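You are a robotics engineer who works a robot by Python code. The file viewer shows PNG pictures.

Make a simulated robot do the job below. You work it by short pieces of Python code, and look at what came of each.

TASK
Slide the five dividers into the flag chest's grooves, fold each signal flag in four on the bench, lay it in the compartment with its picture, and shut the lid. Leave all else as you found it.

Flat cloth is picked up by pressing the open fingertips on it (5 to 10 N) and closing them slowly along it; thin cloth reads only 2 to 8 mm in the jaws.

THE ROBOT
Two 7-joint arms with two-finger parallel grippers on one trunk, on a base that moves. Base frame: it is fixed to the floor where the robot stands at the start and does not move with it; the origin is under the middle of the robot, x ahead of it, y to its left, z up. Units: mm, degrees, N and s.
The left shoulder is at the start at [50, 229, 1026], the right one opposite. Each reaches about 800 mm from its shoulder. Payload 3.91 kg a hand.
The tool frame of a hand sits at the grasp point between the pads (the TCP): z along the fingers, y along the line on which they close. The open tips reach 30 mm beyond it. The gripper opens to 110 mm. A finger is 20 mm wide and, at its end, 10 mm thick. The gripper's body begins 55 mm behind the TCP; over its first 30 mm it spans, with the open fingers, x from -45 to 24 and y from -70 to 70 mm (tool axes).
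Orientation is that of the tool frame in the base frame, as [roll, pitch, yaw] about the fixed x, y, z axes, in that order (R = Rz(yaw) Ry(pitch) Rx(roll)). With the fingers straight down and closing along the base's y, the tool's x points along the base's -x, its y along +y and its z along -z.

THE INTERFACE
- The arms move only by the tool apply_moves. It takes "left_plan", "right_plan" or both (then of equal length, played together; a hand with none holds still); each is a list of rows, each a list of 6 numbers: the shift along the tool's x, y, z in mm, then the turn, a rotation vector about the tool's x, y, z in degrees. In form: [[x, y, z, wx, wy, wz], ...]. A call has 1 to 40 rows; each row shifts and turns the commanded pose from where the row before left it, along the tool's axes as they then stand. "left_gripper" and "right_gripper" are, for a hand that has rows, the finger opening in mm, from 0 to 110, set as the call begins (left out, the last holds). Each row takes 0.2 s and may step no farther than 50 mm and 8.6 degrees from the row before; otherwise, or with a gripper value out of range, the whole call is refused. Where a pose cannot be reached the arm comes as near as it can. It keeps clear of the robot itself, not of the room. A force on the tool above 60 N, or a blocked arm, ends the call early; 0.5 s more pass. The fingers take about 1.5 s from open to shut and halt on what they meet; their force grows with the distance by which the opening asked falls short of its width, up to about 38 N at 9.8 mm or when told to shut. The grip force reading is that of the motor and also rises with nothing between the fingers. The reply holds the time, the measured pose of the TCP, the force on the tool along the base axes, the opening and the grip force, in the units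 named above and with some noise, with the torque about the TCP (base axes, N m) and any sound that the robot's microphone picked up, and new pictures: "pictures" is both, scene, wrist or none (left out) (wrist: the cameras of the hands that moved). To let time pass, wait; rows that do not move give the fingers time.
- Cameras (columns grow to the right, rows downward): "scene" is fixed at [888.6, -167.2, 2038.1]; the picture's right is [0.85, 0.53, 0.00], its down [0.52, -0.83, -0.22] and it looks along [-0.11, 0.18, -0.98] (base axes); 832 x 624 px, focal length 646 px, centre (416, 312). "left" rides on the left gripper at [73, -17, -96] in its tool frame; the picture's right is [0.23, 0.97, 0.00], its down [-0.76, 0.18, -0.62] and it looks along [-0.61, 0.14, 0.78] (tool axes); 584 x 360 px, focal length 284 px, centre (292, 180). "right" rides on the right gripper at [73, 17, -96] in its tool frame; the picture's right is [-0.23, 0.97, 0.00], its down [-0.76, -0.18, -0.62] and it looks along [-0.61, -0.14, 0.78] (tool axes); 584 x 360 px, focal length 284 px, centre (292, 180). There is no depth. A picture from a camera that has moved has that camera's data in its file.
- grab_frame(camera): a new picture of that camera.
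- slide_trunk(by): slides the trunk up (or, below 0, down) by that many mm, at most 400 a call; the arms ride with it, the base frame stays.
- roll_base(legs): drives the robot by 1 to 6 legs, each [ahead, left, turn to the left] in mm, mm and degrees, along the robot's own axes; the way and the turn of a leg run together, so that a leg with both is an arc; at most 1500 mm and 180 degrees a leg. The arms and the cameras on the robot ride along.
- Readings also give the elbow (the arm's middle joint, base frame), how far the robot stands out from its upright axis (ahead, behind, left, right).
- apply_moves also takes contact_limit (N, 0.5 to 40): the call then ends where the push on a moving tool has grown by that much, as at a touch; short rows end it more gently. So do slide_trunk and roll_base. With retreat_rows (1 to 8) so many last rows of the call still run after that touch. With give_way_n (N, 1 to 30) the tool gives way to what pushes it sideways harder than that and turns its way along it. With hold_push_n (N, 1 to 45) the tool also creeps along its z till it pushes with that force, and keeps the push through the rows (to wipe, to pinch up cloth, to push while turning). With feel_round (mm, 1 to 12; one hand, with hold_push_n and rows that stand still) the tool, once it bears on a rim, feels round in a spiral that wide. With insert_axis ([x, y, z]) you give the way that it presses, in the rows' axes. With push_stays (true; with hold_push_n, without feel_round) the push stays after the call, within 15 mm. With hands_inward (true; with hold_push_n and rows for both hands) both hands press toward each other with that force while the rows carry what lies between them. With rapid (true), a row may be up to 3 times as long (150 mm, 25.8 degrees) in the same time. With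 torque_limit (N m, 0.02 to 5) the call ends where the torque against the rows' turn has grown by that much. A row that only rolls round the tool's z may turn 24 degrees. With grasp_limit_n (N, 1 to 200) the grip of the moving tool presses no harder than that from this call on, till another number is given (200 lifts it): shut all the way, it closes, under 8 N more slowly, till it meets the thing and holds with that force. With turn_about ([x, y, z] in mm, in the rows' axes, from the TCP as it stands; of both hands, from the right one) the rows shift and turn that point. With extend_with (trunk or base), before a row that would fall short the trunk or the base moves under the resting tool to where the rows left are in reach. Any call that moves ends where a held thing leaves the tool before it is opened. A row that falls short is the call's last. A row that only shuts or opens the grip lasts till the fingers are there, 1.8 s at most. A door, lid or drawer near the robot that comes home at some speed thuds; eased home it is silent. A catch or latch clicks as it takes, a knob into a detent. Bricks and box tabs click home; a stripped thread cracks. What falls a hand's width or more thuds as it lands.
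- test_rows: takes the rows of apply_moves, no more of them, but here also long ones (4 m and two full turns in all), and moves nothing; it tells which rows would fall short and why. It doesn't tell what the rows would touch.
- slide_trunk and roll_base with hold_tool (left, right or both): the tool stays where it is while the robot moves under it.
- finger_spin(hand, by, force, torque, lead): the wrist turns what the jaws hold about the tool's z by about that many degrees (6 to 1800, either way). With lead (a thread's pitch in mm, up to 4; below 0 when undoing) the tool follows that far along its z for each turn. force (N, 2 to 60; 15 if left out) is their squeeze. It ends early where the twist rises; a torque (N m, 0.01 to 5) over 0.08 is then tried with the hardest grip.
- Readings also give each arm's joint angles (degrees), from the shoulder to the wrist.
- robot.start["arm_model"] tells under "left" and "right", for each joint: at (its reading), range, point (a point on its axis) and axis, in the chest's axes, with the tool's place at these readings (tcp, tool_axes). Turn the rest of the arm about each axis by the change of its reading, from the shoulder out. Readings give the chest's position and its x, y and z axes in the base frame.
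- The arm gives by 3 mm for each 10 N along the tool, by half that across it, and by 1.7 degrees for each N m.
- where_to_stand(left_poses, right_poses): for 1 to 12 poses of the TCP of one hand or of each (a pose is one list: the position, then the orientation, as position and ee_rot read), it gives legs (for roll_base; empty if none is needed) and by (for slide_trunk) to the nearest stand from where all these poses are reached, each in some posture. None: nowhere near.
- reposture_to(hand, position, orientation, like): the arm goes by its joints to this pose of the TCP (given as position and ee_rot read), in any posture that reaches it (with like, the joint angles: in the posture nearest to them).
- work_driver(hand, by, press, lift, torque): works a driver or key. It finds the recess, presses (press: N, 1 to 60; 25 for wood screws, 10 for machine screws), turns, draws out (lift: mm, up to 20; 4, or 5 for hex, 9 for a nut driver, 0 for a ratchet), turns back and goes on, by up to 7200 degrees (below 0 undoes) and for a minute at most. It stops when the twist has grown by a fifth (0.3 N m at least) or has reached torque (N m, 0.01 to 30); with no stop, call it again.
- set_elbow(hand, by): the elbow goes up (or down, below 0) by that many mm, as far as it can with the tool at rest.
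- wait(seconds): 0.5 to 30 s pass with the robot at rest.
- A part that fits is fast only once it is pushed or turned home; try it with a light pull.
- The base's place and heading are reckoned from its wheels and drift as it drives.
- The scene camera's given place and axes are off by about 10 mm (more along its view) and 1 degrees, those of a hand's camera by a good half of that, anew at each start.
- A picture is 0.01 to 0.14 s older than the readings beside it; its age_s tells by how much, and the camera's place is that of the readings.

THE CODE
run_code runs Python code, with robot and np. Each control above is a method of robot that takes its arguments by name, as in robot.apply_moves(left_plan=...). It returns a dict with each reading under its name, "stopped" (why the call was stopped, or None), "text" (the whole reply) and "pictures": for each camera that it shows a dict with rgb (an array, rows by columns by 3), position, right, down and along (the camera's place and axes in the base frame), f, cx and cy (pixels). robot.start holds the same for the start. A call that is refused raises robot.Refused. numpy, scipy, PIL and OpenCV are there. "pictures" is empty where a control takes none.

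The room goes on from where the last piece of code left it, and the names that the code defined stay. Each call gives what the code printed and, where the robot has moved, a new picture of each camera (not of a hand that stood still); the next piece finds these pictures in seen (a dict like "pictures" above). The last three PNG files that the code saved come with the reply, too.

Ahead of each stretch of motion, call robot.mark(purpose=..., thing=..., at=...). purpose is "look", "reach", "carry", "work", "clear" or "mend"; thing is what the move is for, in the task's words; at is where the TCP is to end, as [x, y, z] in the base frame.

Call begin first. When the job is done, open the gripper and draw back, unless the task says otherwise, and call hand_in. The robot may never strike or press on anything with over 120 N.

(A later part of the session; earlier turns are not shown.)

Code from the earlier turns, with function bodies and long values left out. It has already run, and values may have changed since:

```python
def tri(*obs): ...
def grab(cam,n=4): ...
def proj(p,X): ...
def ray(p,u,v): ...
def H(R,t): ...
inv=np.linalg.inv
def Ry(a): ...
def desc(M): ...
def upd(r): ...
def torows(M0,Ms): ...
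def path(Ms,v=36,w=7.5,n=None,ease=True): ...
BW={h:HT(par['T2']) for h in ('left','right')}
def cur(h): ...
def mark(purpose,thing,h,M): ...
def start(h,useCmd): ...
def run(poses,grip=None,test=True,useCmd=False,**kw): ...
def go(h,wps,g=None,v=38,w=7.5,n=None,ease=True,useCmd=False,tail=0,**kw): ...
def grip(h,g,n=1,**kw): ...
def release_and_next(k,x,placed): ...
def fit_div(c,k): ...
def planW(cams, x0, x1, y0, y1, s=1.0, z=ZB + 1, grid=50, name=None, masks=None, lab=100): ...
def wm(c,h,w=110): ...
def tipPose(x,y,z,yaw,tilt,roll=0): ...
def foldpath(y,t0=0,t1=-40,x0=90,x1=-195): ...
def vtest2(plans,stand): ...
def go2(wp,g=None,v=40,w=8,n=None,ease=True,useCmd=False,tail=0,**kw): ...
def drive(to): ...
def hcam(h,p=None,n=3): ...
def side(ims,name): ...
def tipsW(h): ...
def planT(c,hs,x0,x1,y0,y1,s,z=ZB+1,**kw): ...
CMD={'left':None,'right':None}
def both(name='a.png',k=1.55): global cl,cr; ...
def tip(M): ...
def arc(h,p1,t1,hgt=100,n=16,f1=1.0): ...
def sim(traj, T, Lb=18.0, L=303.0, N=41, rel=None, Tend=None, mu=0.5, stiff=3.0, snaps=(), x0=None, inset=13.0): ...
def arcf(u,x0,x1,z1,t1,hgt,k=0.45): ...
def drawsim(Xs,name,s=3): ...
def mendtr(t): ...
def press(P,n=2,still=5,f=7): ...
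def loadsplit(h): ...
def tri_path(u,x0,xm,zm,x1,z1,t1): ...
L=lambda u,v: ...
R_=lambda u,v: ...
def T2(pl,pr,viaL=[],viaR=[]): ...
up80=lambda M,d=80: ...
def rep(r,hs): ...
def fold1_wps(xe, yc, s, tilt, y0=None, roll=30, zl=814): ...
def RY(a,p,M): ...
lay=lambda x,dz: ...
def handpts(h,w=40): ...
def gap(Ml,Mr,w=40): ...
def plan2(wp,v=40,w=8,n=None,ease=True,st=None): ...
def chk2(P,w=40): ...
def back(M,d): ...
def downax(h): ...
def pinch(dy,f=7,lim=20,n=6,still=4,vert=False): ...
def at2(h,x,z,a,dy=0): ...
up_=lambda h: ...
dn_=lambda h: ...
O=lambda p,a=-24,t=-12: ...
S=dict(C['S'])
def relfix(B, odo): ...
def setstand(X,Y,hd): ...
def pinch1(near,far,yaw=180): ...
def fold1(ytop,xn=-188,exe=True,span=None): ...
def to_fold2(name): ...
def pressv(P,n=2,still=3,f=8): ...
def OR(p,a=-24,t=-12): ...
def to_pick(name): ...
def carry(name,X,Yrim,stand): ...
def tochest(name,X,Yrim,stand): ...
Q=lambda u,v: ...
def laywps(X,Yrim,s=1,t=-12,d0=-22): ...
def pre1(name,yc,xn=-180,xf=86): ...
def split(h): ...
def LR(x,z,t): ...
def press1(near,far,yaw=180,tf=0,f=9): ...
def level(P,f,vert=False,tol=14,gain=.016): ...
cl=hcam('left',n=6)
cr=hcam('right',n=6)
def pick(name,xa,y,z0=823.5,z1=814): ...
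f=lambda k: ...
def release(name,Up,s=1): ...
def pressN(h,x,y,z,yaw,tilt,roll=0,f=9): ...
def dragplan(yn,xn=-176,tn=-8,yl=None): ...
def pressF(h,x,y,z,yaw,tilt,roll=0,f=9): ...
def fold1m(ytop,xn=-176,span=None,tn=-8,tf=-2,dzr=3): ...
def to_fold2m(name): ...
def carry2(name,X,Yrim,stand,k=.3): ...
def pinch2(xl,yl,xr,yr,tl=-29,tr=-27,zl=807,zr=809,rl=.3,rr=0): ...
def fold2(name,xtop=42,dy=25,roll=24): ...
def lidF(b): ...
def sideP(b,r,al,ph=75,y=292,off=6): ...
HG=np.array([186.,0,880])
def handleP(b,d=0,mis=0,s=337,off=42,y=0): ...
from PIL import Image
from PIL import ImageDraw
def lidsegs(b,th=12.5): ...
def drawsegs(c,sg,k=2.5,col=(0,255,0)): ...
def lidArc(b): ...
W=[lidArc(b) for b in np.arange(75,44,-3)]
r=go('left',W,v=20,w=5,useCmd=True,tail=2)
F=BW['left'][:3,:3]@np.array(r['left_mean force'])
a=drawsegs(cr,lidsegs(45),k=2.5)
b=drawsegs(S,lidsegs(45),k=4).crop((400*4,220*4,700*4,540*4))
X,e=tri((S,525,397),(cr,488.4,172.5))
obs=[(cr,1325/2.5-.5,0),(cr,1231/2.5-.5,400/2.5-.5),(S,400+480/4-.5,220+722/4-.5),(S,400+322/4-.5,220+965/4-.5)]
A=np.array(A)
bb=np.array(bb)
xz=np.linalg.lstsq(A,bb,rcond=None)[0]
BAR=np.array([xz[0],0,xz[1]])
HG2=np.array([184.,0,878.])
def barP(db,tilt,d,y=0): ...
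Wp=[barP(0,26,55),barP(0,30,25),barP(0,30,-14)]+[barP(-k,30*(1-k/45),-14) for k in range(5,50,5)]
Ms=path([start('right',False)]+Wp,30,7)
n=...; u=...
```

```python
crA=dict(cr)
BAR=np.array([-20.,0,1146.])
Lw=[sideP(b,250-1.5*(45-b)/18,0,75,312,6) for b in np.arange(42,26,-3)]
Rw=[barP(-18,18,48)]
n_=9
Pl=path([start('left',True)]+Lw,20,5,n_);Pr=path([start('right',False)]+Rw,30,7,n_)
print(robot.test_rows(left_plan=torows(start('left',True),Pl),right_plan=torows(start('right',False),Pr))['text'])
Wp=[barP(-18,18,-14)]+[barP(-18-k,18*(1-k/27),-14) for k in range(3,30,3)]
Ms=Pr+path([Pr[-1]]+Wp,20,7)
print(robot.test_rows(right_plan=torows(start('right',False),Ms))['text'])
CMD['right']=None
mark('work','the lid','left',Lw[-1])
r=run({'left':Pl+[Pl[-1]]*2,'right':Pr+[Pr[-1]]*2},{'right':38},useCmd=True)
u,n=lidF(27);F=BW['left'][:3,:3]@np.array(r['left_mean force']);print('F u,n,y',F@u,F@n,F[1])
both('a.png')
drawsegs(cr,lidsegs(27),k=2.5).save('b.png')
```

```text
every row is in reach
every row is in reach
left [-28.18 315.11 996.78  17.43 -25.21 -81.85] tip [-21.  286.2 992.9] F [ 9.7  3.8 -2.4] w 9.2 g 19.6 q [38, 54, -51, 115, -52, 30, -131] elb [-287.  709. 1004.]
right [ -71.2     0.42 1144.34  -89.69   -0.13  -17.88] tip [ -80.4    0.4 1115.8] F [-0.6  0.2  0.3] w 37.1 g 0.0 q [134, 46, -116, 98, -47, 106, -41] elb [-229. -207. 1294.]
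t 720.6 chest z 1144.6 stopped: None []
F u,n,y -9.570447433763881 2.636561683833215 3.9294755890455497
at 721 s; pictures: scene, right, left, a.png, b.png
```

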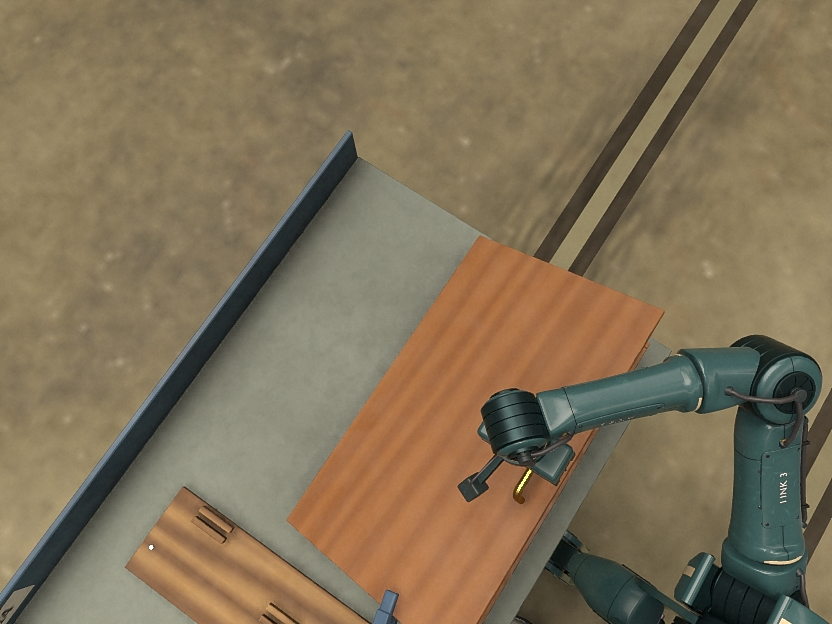

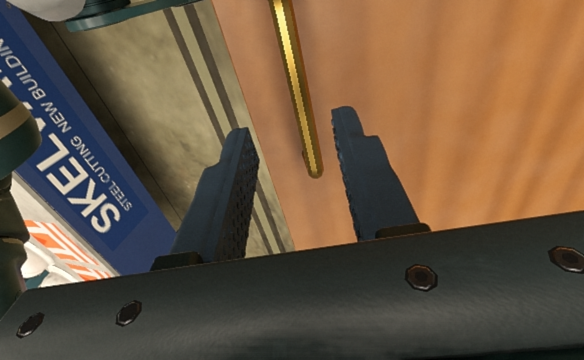

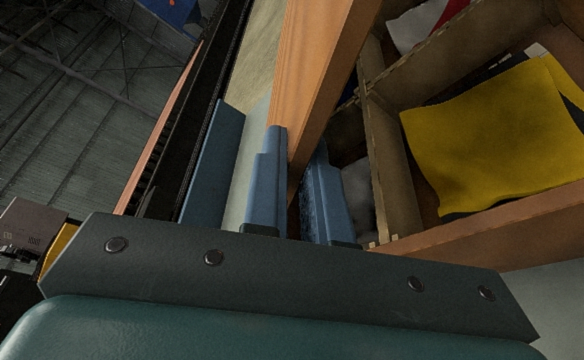

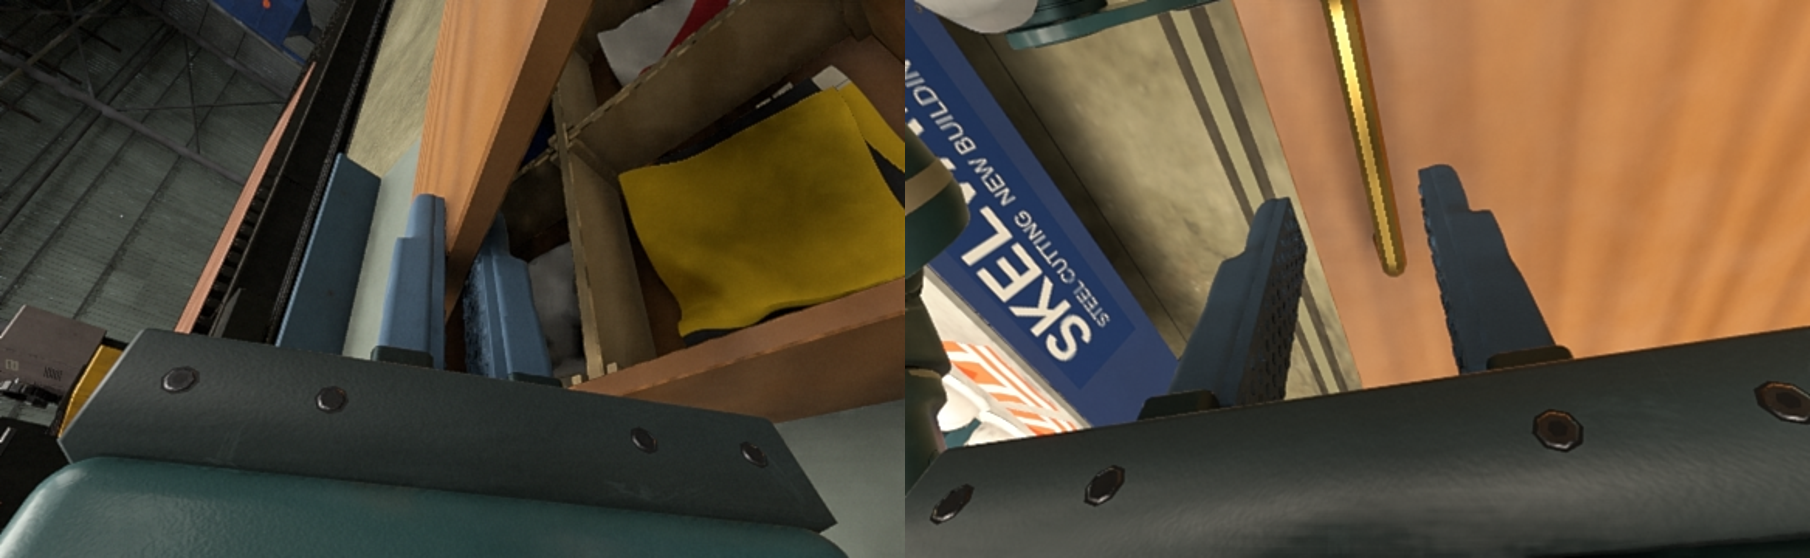

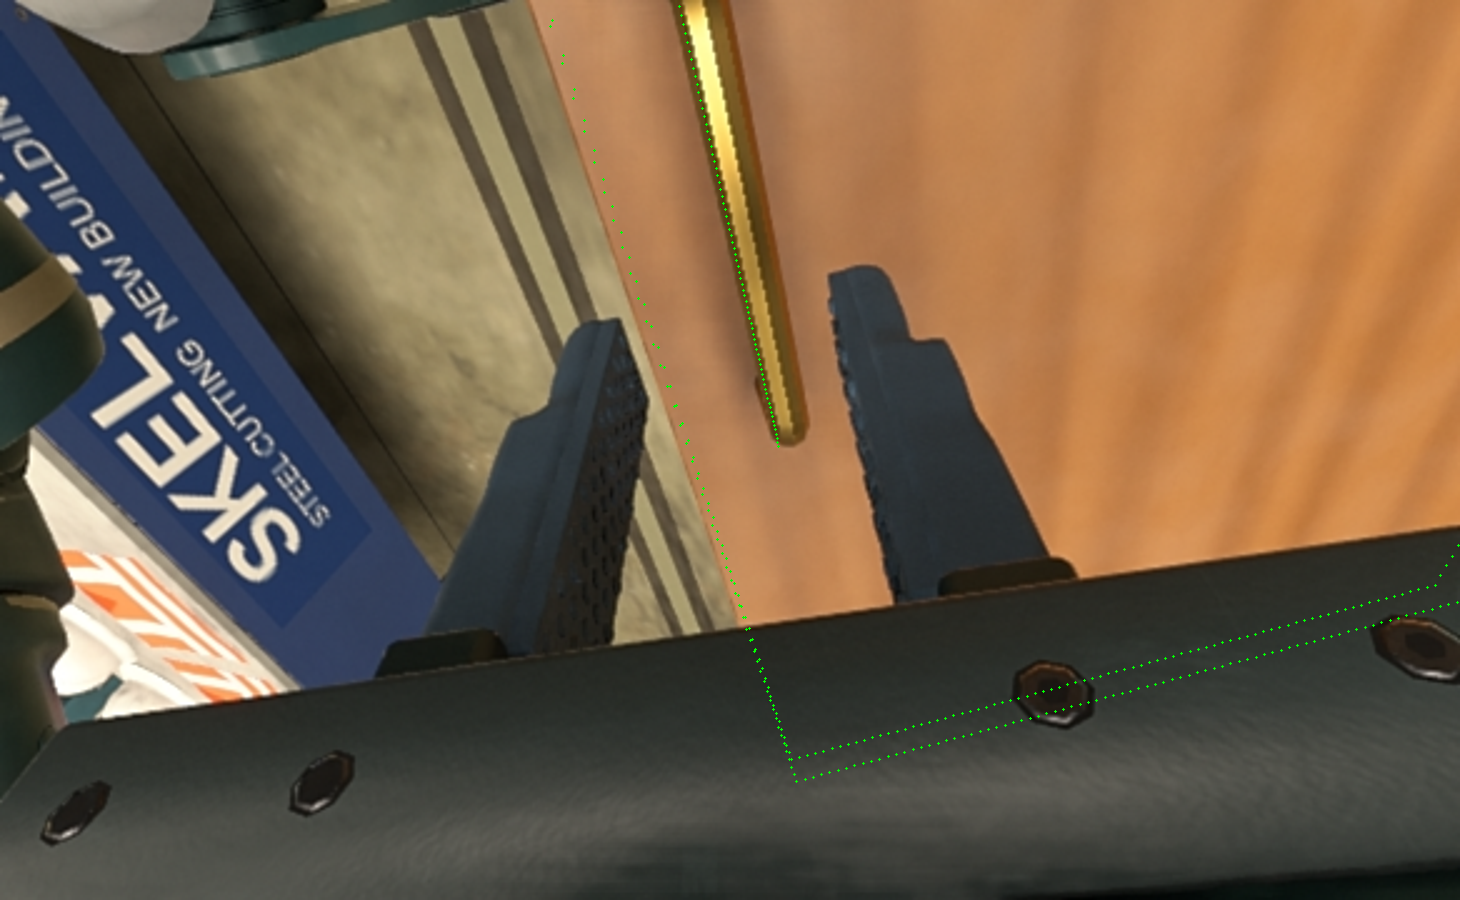

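```python
A=[];bb=[]
for c,uu,vv,rot in [(crA,1325/2.5-.5,0,-18),(crA,1231/2.5-.5,400/2.5-.5,-18),(cr,706/2.5-.5,20/2.5-.5,0),(cr,783/2.5-.5,400/2.5-.5,0)]:
    o,d=ray(c,uu,vv);o=HG2+Ry(rot)@(o-HG2);d=Ry(rot)@d
    nn=np.array([d[2],-d[0]]);nn/=np.linalg.norm(nn);A.append(nn);bb.append(nn@o[[0,2]]);print(o.round(),np.degrees(np.arctan2(d[0],-d[2])).round(1))
A=np.array(A);bb=np.array(bb);xz=np.linalg.lstsq(A,bb,rcond=None)[0];print(xz,A@xz-bb, tip(barP(-18,18,0)))
B=np.array([xz[0],0,xz[1]]);u,n=lidF(27);print((B-HG2)@u,(B-HG2)@n,np.linalg.norm(B-HG2))
print(inv(cur('right'))@np.r_[B,1])
```

```text
[-186.   70. 1209.] 33.8
[-186.   70. 1209.] 34.0
[ -31.   65. 1224.] -21.1
[ -31.   65. 1224.] -21.3
[ -91.52 1068.01] [-0.31  0.31  0.3  -0.29] [ -92.83    0.   1069.84]
331.75240307399145 44.222303463092146 334.68682237122795
[-0.49  4.09 78.87  1.  ]
at 721 s; pictures: none, as the robot has not moved
```

```python
BAR=B.copy()
Gr=barP(0,18,-15)
mark('reach','the lid handle','right',Gr)
r=go('right',[Gr],v=18,contact_limit=6)
if r['stopped'] is None:
    r=grip('right',0,1,grasp_limit_n=18)
    print(r['right_gripper_width'],r['right_wrist_force'],r['left_wrist_force'])
    if 6<r['right_gripper_width']<16:
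        L0=cur('left');L1=back(L0,60);L2=H(L0[:3,:3],L1[:3,3]+[-50,30,30])
        mark('clear','the lid','left',L2)
        Pl=[L0]*2+path([L0,L1,L2],22,6)
        r=run({'left':Pl},{'left':40})
        print(r['text'])
both('a.png')
```

```text
right [ -86.81   -0.1  1082.58  -89.99   -0.03  -18.08] tip [ -96.1   -0.1 1054.1] F [-0.6  0.2  0.3] w 37.1 g 0.2 q [130, 49, -119, 107, -52, 98, -38] elb [-230. -223. 1273.]
t 723.7 chest z 1145.1 stopped: None []
right [ -86.62   -0.04 1081.88  -89.99   -0.03  -18.48] tip [ -96.1   -0.  1053.4] F [-0.3  1.  -0.1] w 11.9 g 15.8 q [130, 49, -119, 107, -52, 98, -38] elb [-229. -223. 1273.]
t 725.4 chest z 1145.1 stopped: None []
11.9 [0.0, -1.0, -0.1] [-9.3, -1.8, -4.3]
left [ -95.85  400.51 1034.85   16.54  -26.02  -82.84] tip [ -88.9  371.5 1031.5] F [ 0.4  0.2 -0.4] w 39.8 g 0.1 q [12, 75, -25, 126, -27, 37, -148] elb [-382.  763. 1071.]
t 729.2 chest z 1145.5 stopped: None []
t: 729.2
left_position: [1051.4, -423.9, 1032.6]
left_ee_rot: [-96.4, -26.2, 1.4]
left_wrist_force: [-0.4, -0.1, -0.4]
left_wrist_torque: [0.04, -0.02, -0.07]
left_gripper_width: 39.8
left_gripper_force: 0.1
left_joint angles: [12.3, 75.1, -25.1, 126.5, -27.2, 36.7, -147.7]
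left_elbow: [1235.1, -847.9, 1064.1]
right_position: [1137.1, -42.0, 1083.0]
right_ee_rot: [-161.8, 0.4, -104.6]
right_wrist_force: [-2.0, -2.0, -0.2]
right_wrist_torque: [-0.06, 0.1, 0.0]
right_gripper_width: 11.9
right_gripper_force: 15.9
right_joint angles: [129.6, 49.3, -118.6, 106.7, -51.5, 97.9, -38.2]
right_elbow: [1330.9, 136.1, 1275.0]
left joints allow a turn about the tool's z of: [60.0, -340.0]
trunk travel left (down, up): [-365.0, 138.0]
robot x, y, heading: [1440.4, -350.4, 166.5]
stands out: [490.0, 300.0, 600.0, 520.0]
chest position: [1440.9, -355.8, 1145.5]
chest axes: [[-0.9724, 0.2335, -0.0005], [-0.2335, -0.9724, -0.0001], [-0.0005, 0.0, 1.0]]
at 729 s; pictures: scene, right, left, a.png
```

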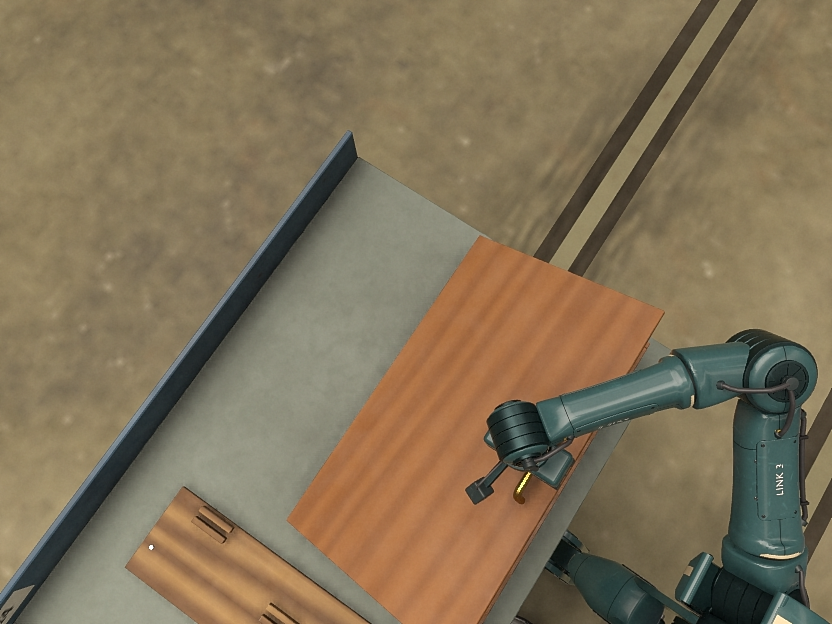

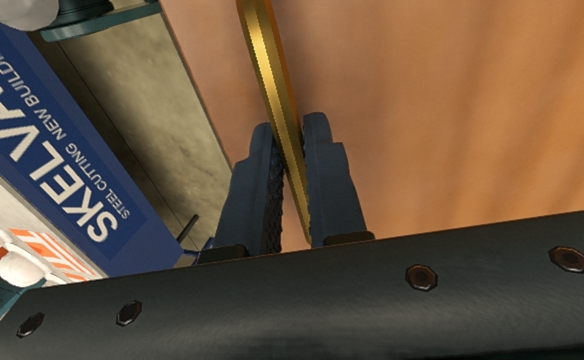

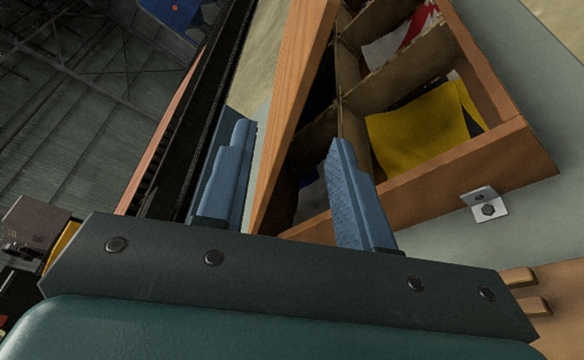

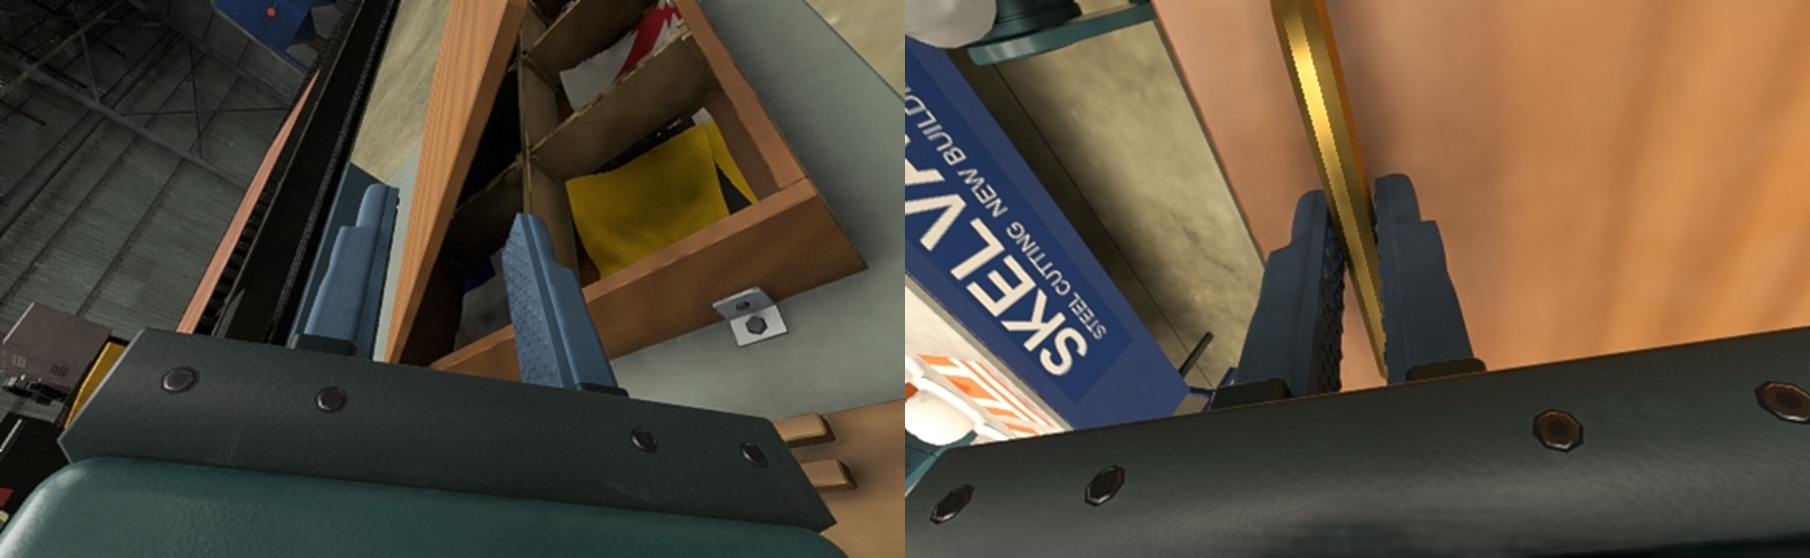

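```python
def hp(k): return barP(-k,18*max(0,1-k/27),-15)
mark('work','the lid','right',hp(27))
r=go('right',[hp(k) for k in np.arange(2,23,2)],v=16,useCmd=True)
print(r['right_wrist_force'])
if r['stopped'] is None:
    r=go('right',[hp(k) for k in np.arange(23,29.5,1)],v=3.5,useCmd=True,ease=False,contact_limit=7)
print(r['text'])
both('a.png')
```

```text
right [-138.31    0.97  967.25  -89.99   -0.23   -2.98] tip [-139.9    1.1  937.3] F [9.8 4.8 0.3] w 11.9 g 15.4 q [122, 62, -123, 134, -79, 78, -23] elb [-259. -265. 1220.]
t 731.6 chest z 1145.5 stopped: None []
[-10.7, -2.2, 0.3]
right [-142.97    1.34  944.37  -89.99   -0.23    0.62] tip [-142.6    1.5  914.4] F [1.3 2.4 0.1] w 11.9 g 16.1 q [119, 63, -124, 137, -88, 75, -19] elb [-260. -268. 1207.]
t 734.0 chest z 1145.7 stopped: stopped in row 10 (right hand): the force on the tool changed by as much as was asked; the commanded pose now lies on the row's line, as far along as the tool got ["stopped in row 10 (right hand): the force on the tool changed by as much as was asked; the commanded pose now lies on the row's line, as far along as the tool got"]
t: 734.0
left_position: [1051.5, -423.9, 1032.3]
left_ee_rot: [-96.4, -26.2, 1.3]
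left_wrist_force: [-0.3, 0.1, -0.5]
left_wrist_torque: [0.05, -0.01, -0.06]
left_gripper_width: 39.8
left_gripper_force: 0.1
left_joint angles: [13.9, 75.9, -27.3, 126.4, -25.6, 36.3, -149.2]
left_elbow: [1233.0, -848.0, 1068.0]
right_position: [1190.9, -56.0, 945.7]
right_ee_rot: [179.2, 0.3, -104.5]
right_wrist_force: [-1.9, -2.0, 0.1]
right_wrist_torque: [-0.01, 0.09, 0.05]
right_gripper_width: 11.9
right_gripper_force: 16.1
right_joint angles: [118.8, 63.0, -124.2, 137.0, -88.0, 75.3, -19.0]
right_elbow: [1371.9, 173.0, 1210.9]
right joints allow a turn about the tool's z of: [190.0, -150.0]
trunk travel left (down, up): [-365.0, 138.0]
robot x, y, heading: [1440.5, -350.4, 166.5]
stands out: [400.0, 300.0, 600.0, 560.0]
chest position: [1441.4, -356.0, 1145.7]
chest axes: [[-0.9723, 0.2336, -0.0002], [-0.2336, -0.9723, -0.0002], [-0.0002, -0.0001, 1.0]]
stopped in row 10 (right hand): the force on the tool changed by as much as was asked; the commanded pose now lies on the row's line, as far along as the tool got
at 734 s; pictures: scene, right, a.png
```

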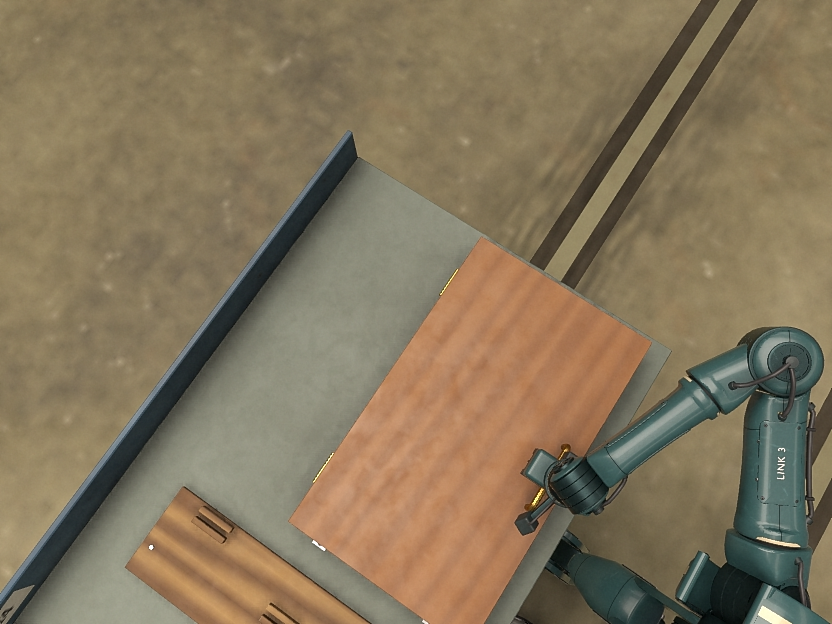

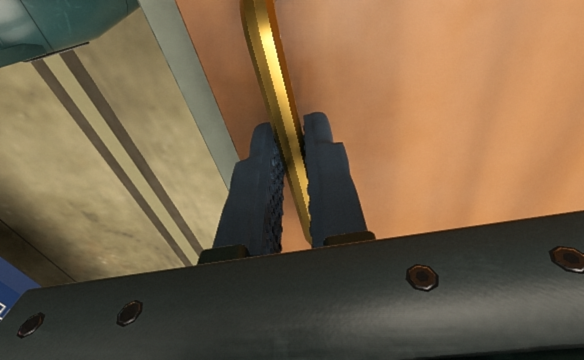

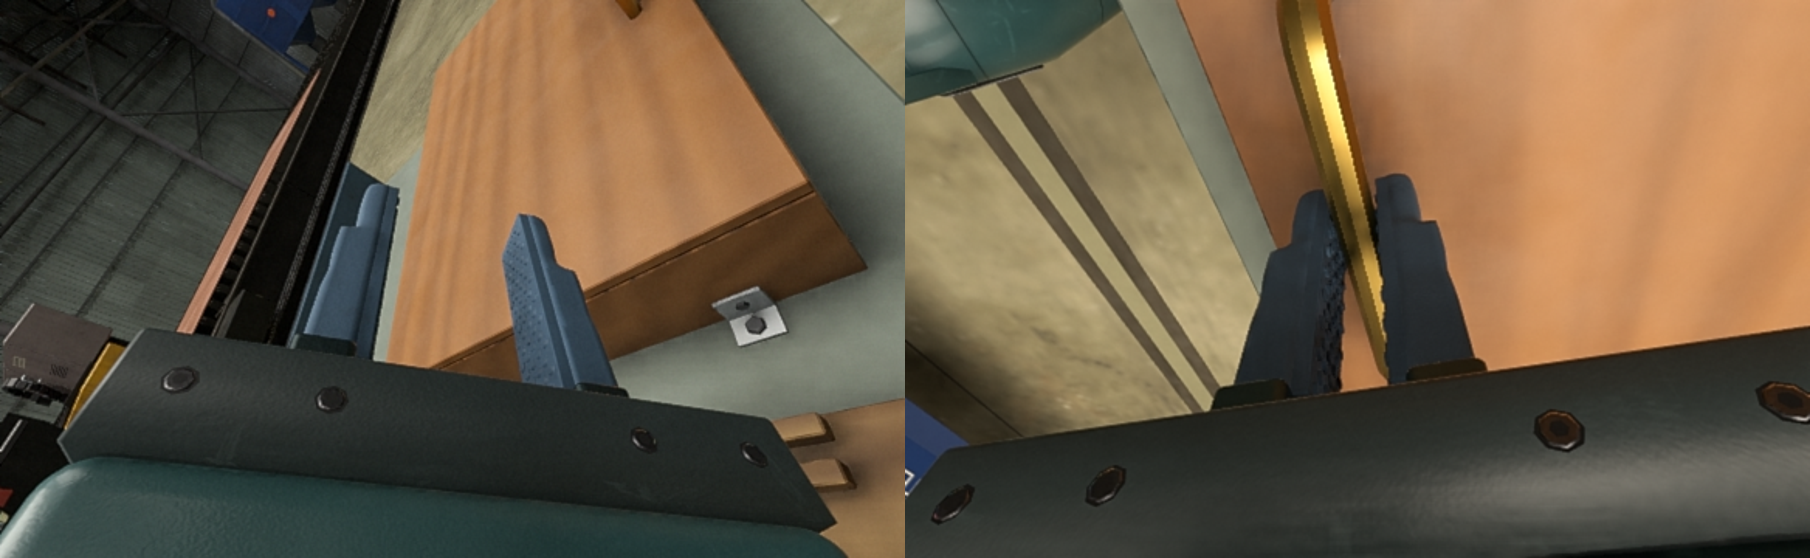

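```python
im=Image.fromarray(cl['rgb']).crop((260,80,580,260)).resize((1600,900),Image.BICUBIC)
d=ImageDraw.Draw(im)
for z,col in ((877,(0,255,0)),(889,(0,255,255))):
    for x in np.arange(-183,184,12):
        q=(proj(cl,np.array([x,309,z]))+.5-[260,80])*5;d.ellipse([q[0]-1.5,q[1]-1.5,q[0]+1.5,q[1]+1.5],fill=col)
im.save('a.png')
```

```text
at 734 s; pictures: a.png
```

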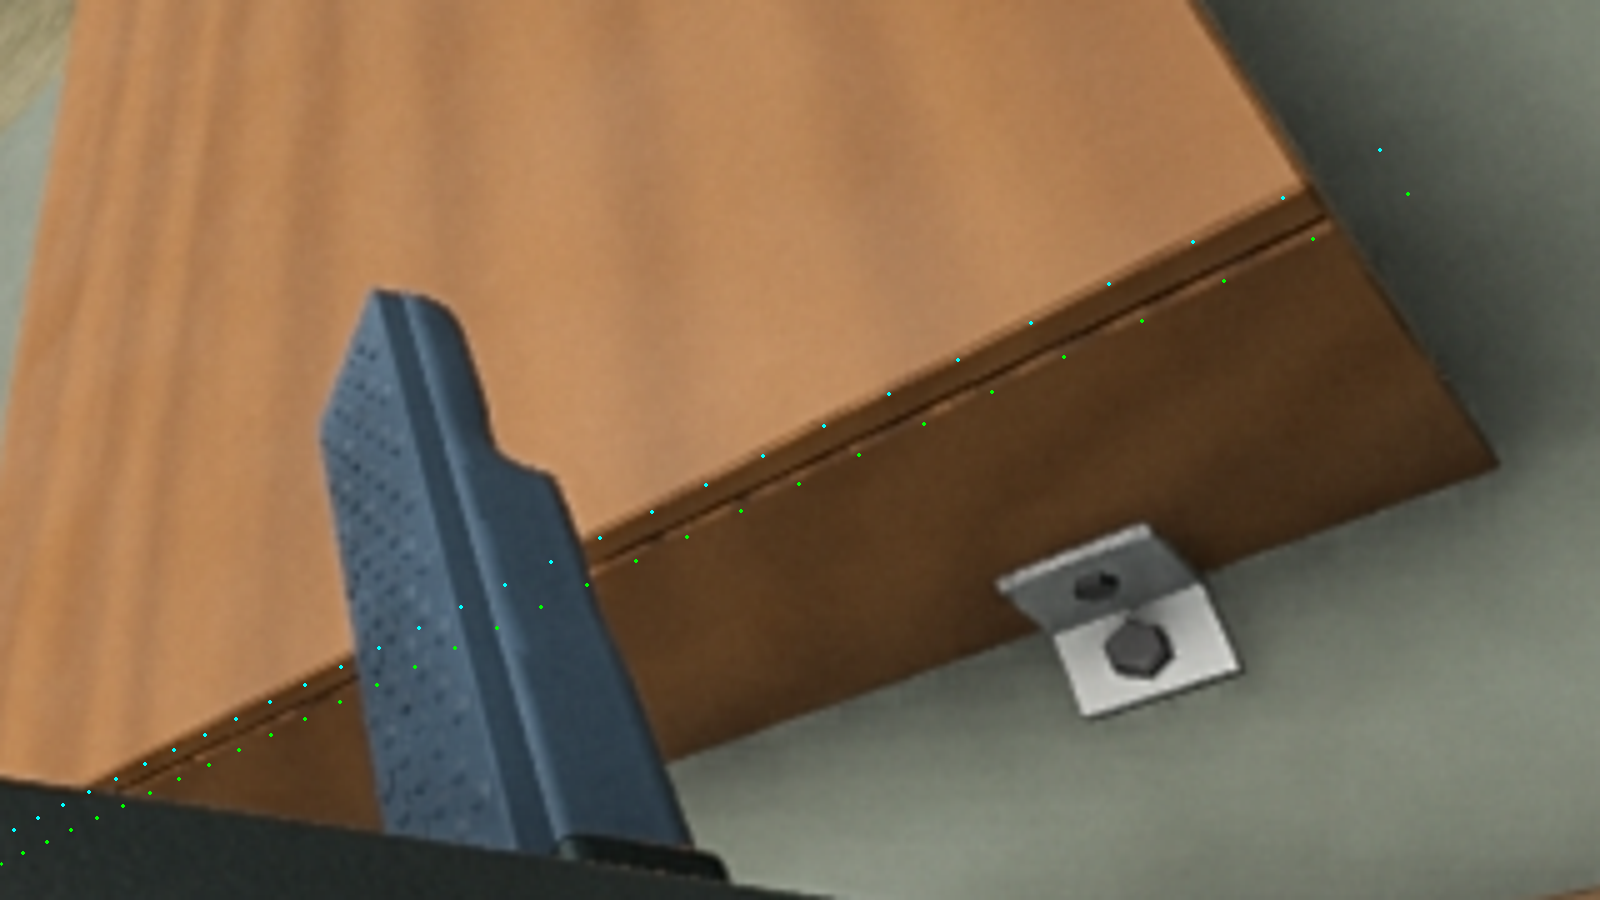

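```python
M0=cur('right')
mark('work','the lid','right',M0[:3,3]+[0,0,-3])
r=upd(robot.apply_moves(right_plan=[[0,0,1.2,0,0,0]]*4,contact_limit=9));rep(r,['right'])
c2=hcam('left')
Image.fromarray(c2['rgb']).crop((260,80,580,260)).resize((1600,900),Image.BICUBIC).save('a.png')
```

```text
right [-142.97    1.34  944.37  -89.99   -0.23    0.42] tip [-142.8    1.5  914.4] F [-0.1  0.1  0.4] w 11.9 g 15.4 q [119, 63, -124, 137, -88, 75, -19] elb [-259. -268. 1208.]
t 735.5 chest z 1145.7 stopped: stopped in row 4 (right hand): the force on the tool changed by as much as was asked; the commanded pose now lies on the row's line, as far along as the tool got ["stopped in row 4 (right hand): the force on the tool changed by as much as was asked; the commanded pose now lies on the row's line, as far along as the tool got"]
at 735 s; pictures: scene, a.png
```

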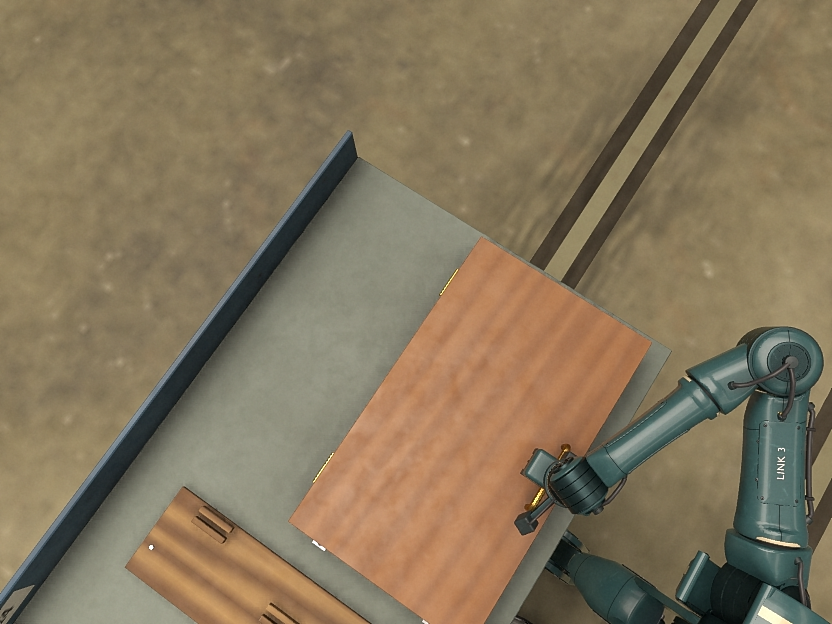

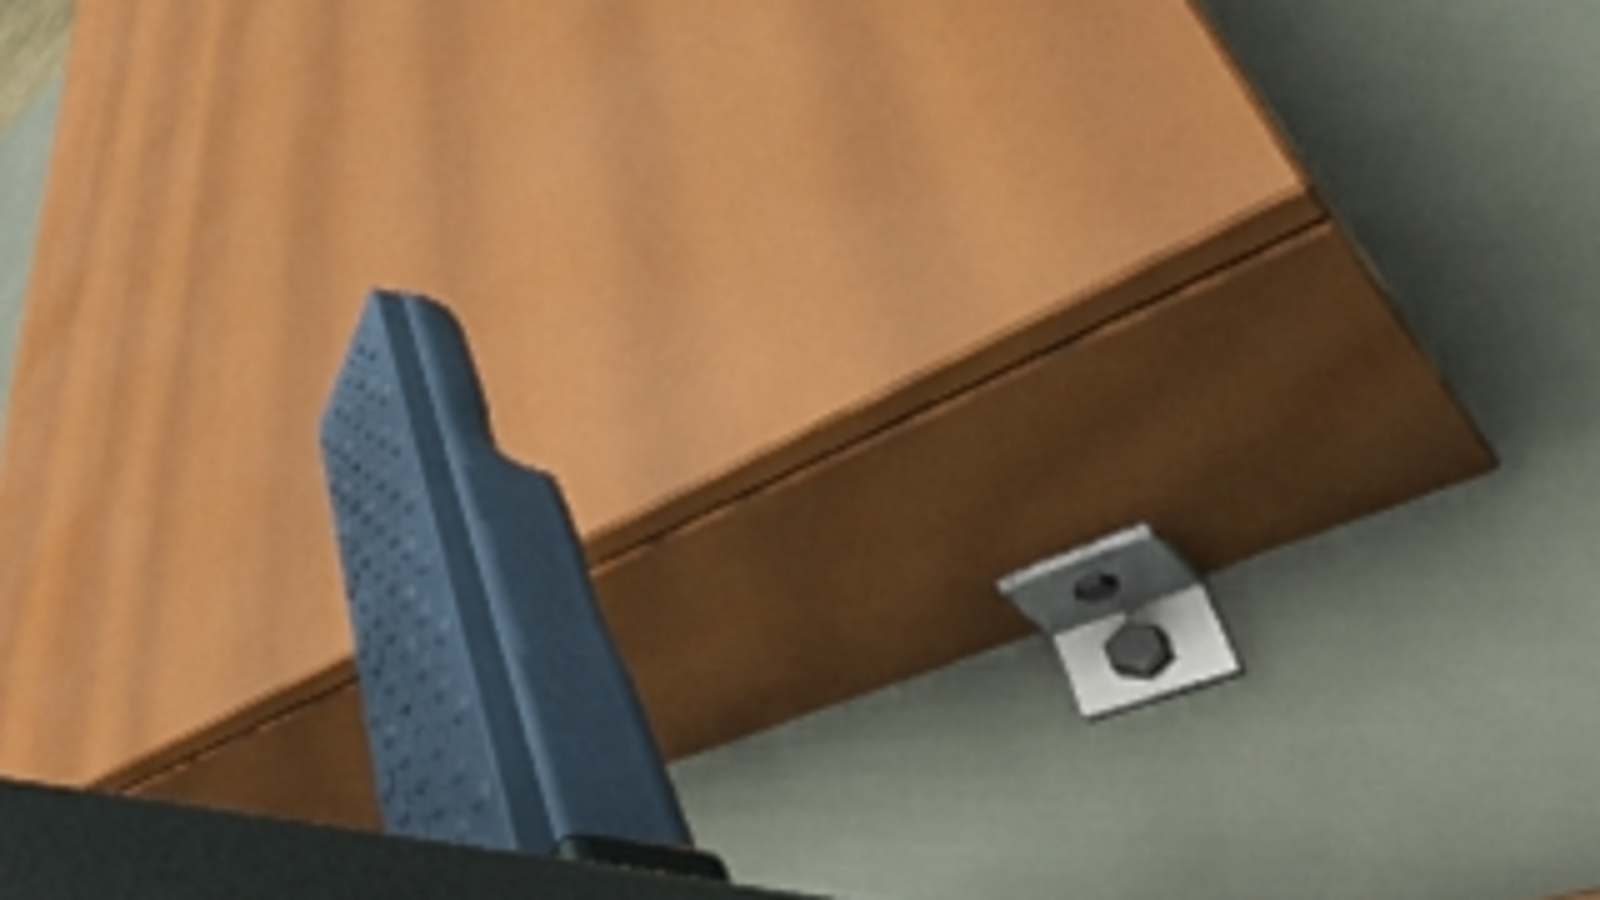

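```python
M0=cur('right');M1=back(M0,35);M2=H(Ry(8),[0,0,0])@H(M0[:3,:3],[0,0,0]);M2[:3,3]=M0[:3,3]+[0,-20,150]
mark('clear','the lid','right',M2)
r=run({'right':[M0]*2+path([M0,M1,M2],30,6)},{'right':50})
print(r['text'])
both('a.png')
```

```text
right [-142.31  -18.7  1093.38  -90.     -0.43   -7.68] tip [-146.3  -18.5 1063.7] F [-0.   0.1 -0.1] w 50.0 g 0.0 q [134, 63, -111, 124, -58, 99, -30] elb [-283. -268. 1246.]
t 739.1 chest z 1145.8 stopped: None []
t: 739.1
left_position: [1051.6, -423.9, 1032.5]
left_ee_rot: [-96.4, -26.2, 1.4]
left_wrist_force: [-0.3, -0.2, -0.6]
left_wrist_torque: [0.07, -0.01, -0.05]
left_gripper_width: 39.8
left_gripper_force: 0.0
left_joint angles: [14.0, 75.9, -27.3, 126.4, -25.6, 36.3, -149.2]
left_elbow: [1233.0, -848.0, 1068.0]
right_position: [1195.4, -37.9, 1094.9]
right_ee_rot: [-172.5, 0.1, -104.5]
right_wrist_force: [0.0, -0.1, -0.1]
right_wrist_torque: [0.0, 0.01, 0.0]
right_gripper_width: 50.0
right_gripper_force: 0.0
right_joint angles: [133.9, 63.1, -111.1, 124.4, -57.5, 98.7, -29.6]
right_elbow: [1393.9, 167.0, 1249.1]
right joints allow a turn about the tool's z of: [210.0, -150.0]
trunk travel left (down, up): [-366.0, 137.0]
robot x, y, heading: [1440.4, -350.4, 166.5]
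stands out: [400.0, 300.0, 600.0, 560.0]
chest position: [1441.5, -355.9, 1145.8]
chest axes: [[-0.9724, 0.2335, 0.0], [-0.2335, -0.9724, 0.0], [0.0, 0.0, 1.0]]
at 739 s; pictures: scene, right, a.png
```

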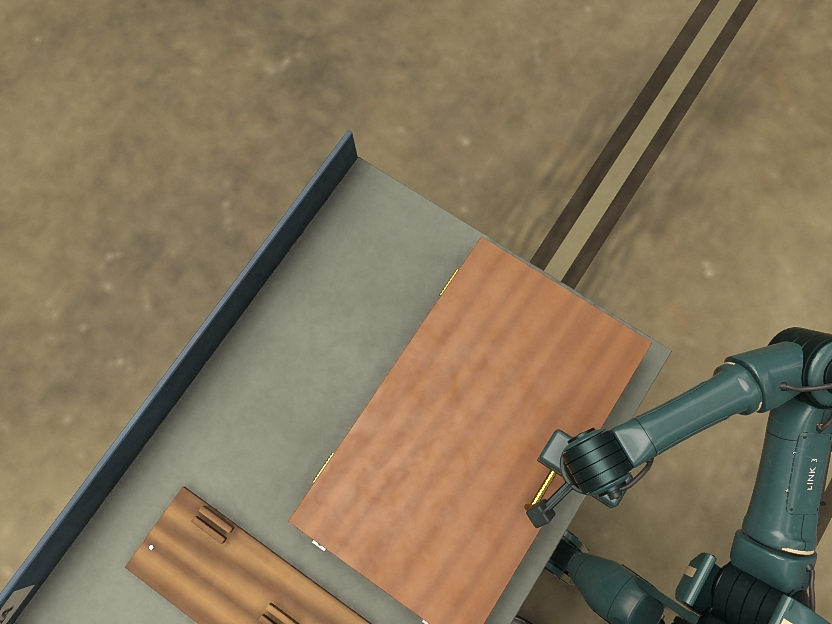

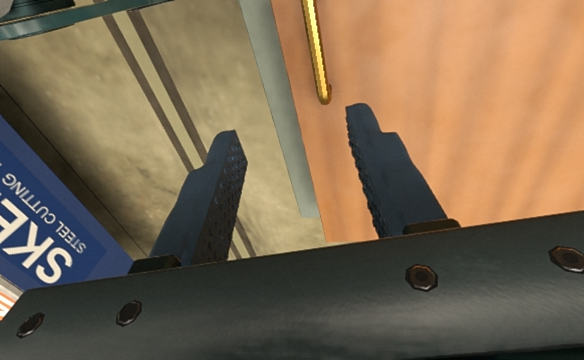

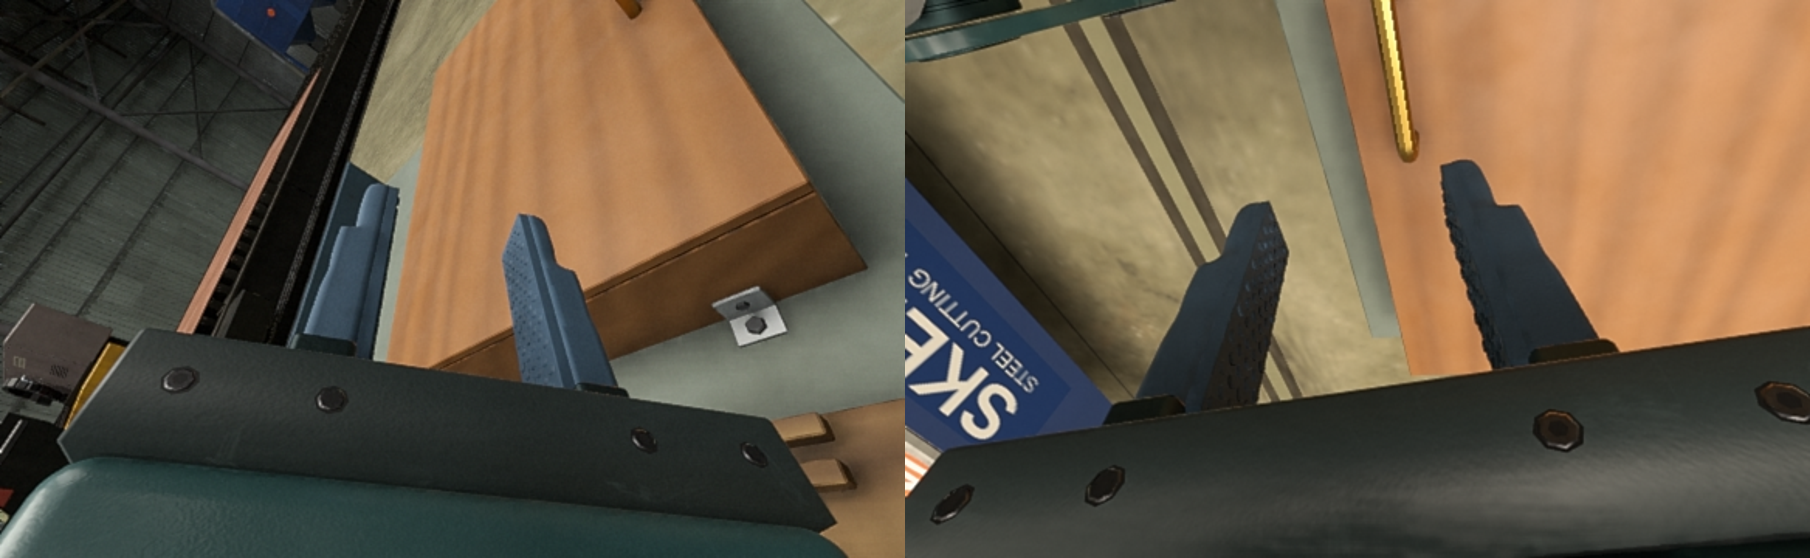

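Request:
hand_in()

```text
Handed in.
```

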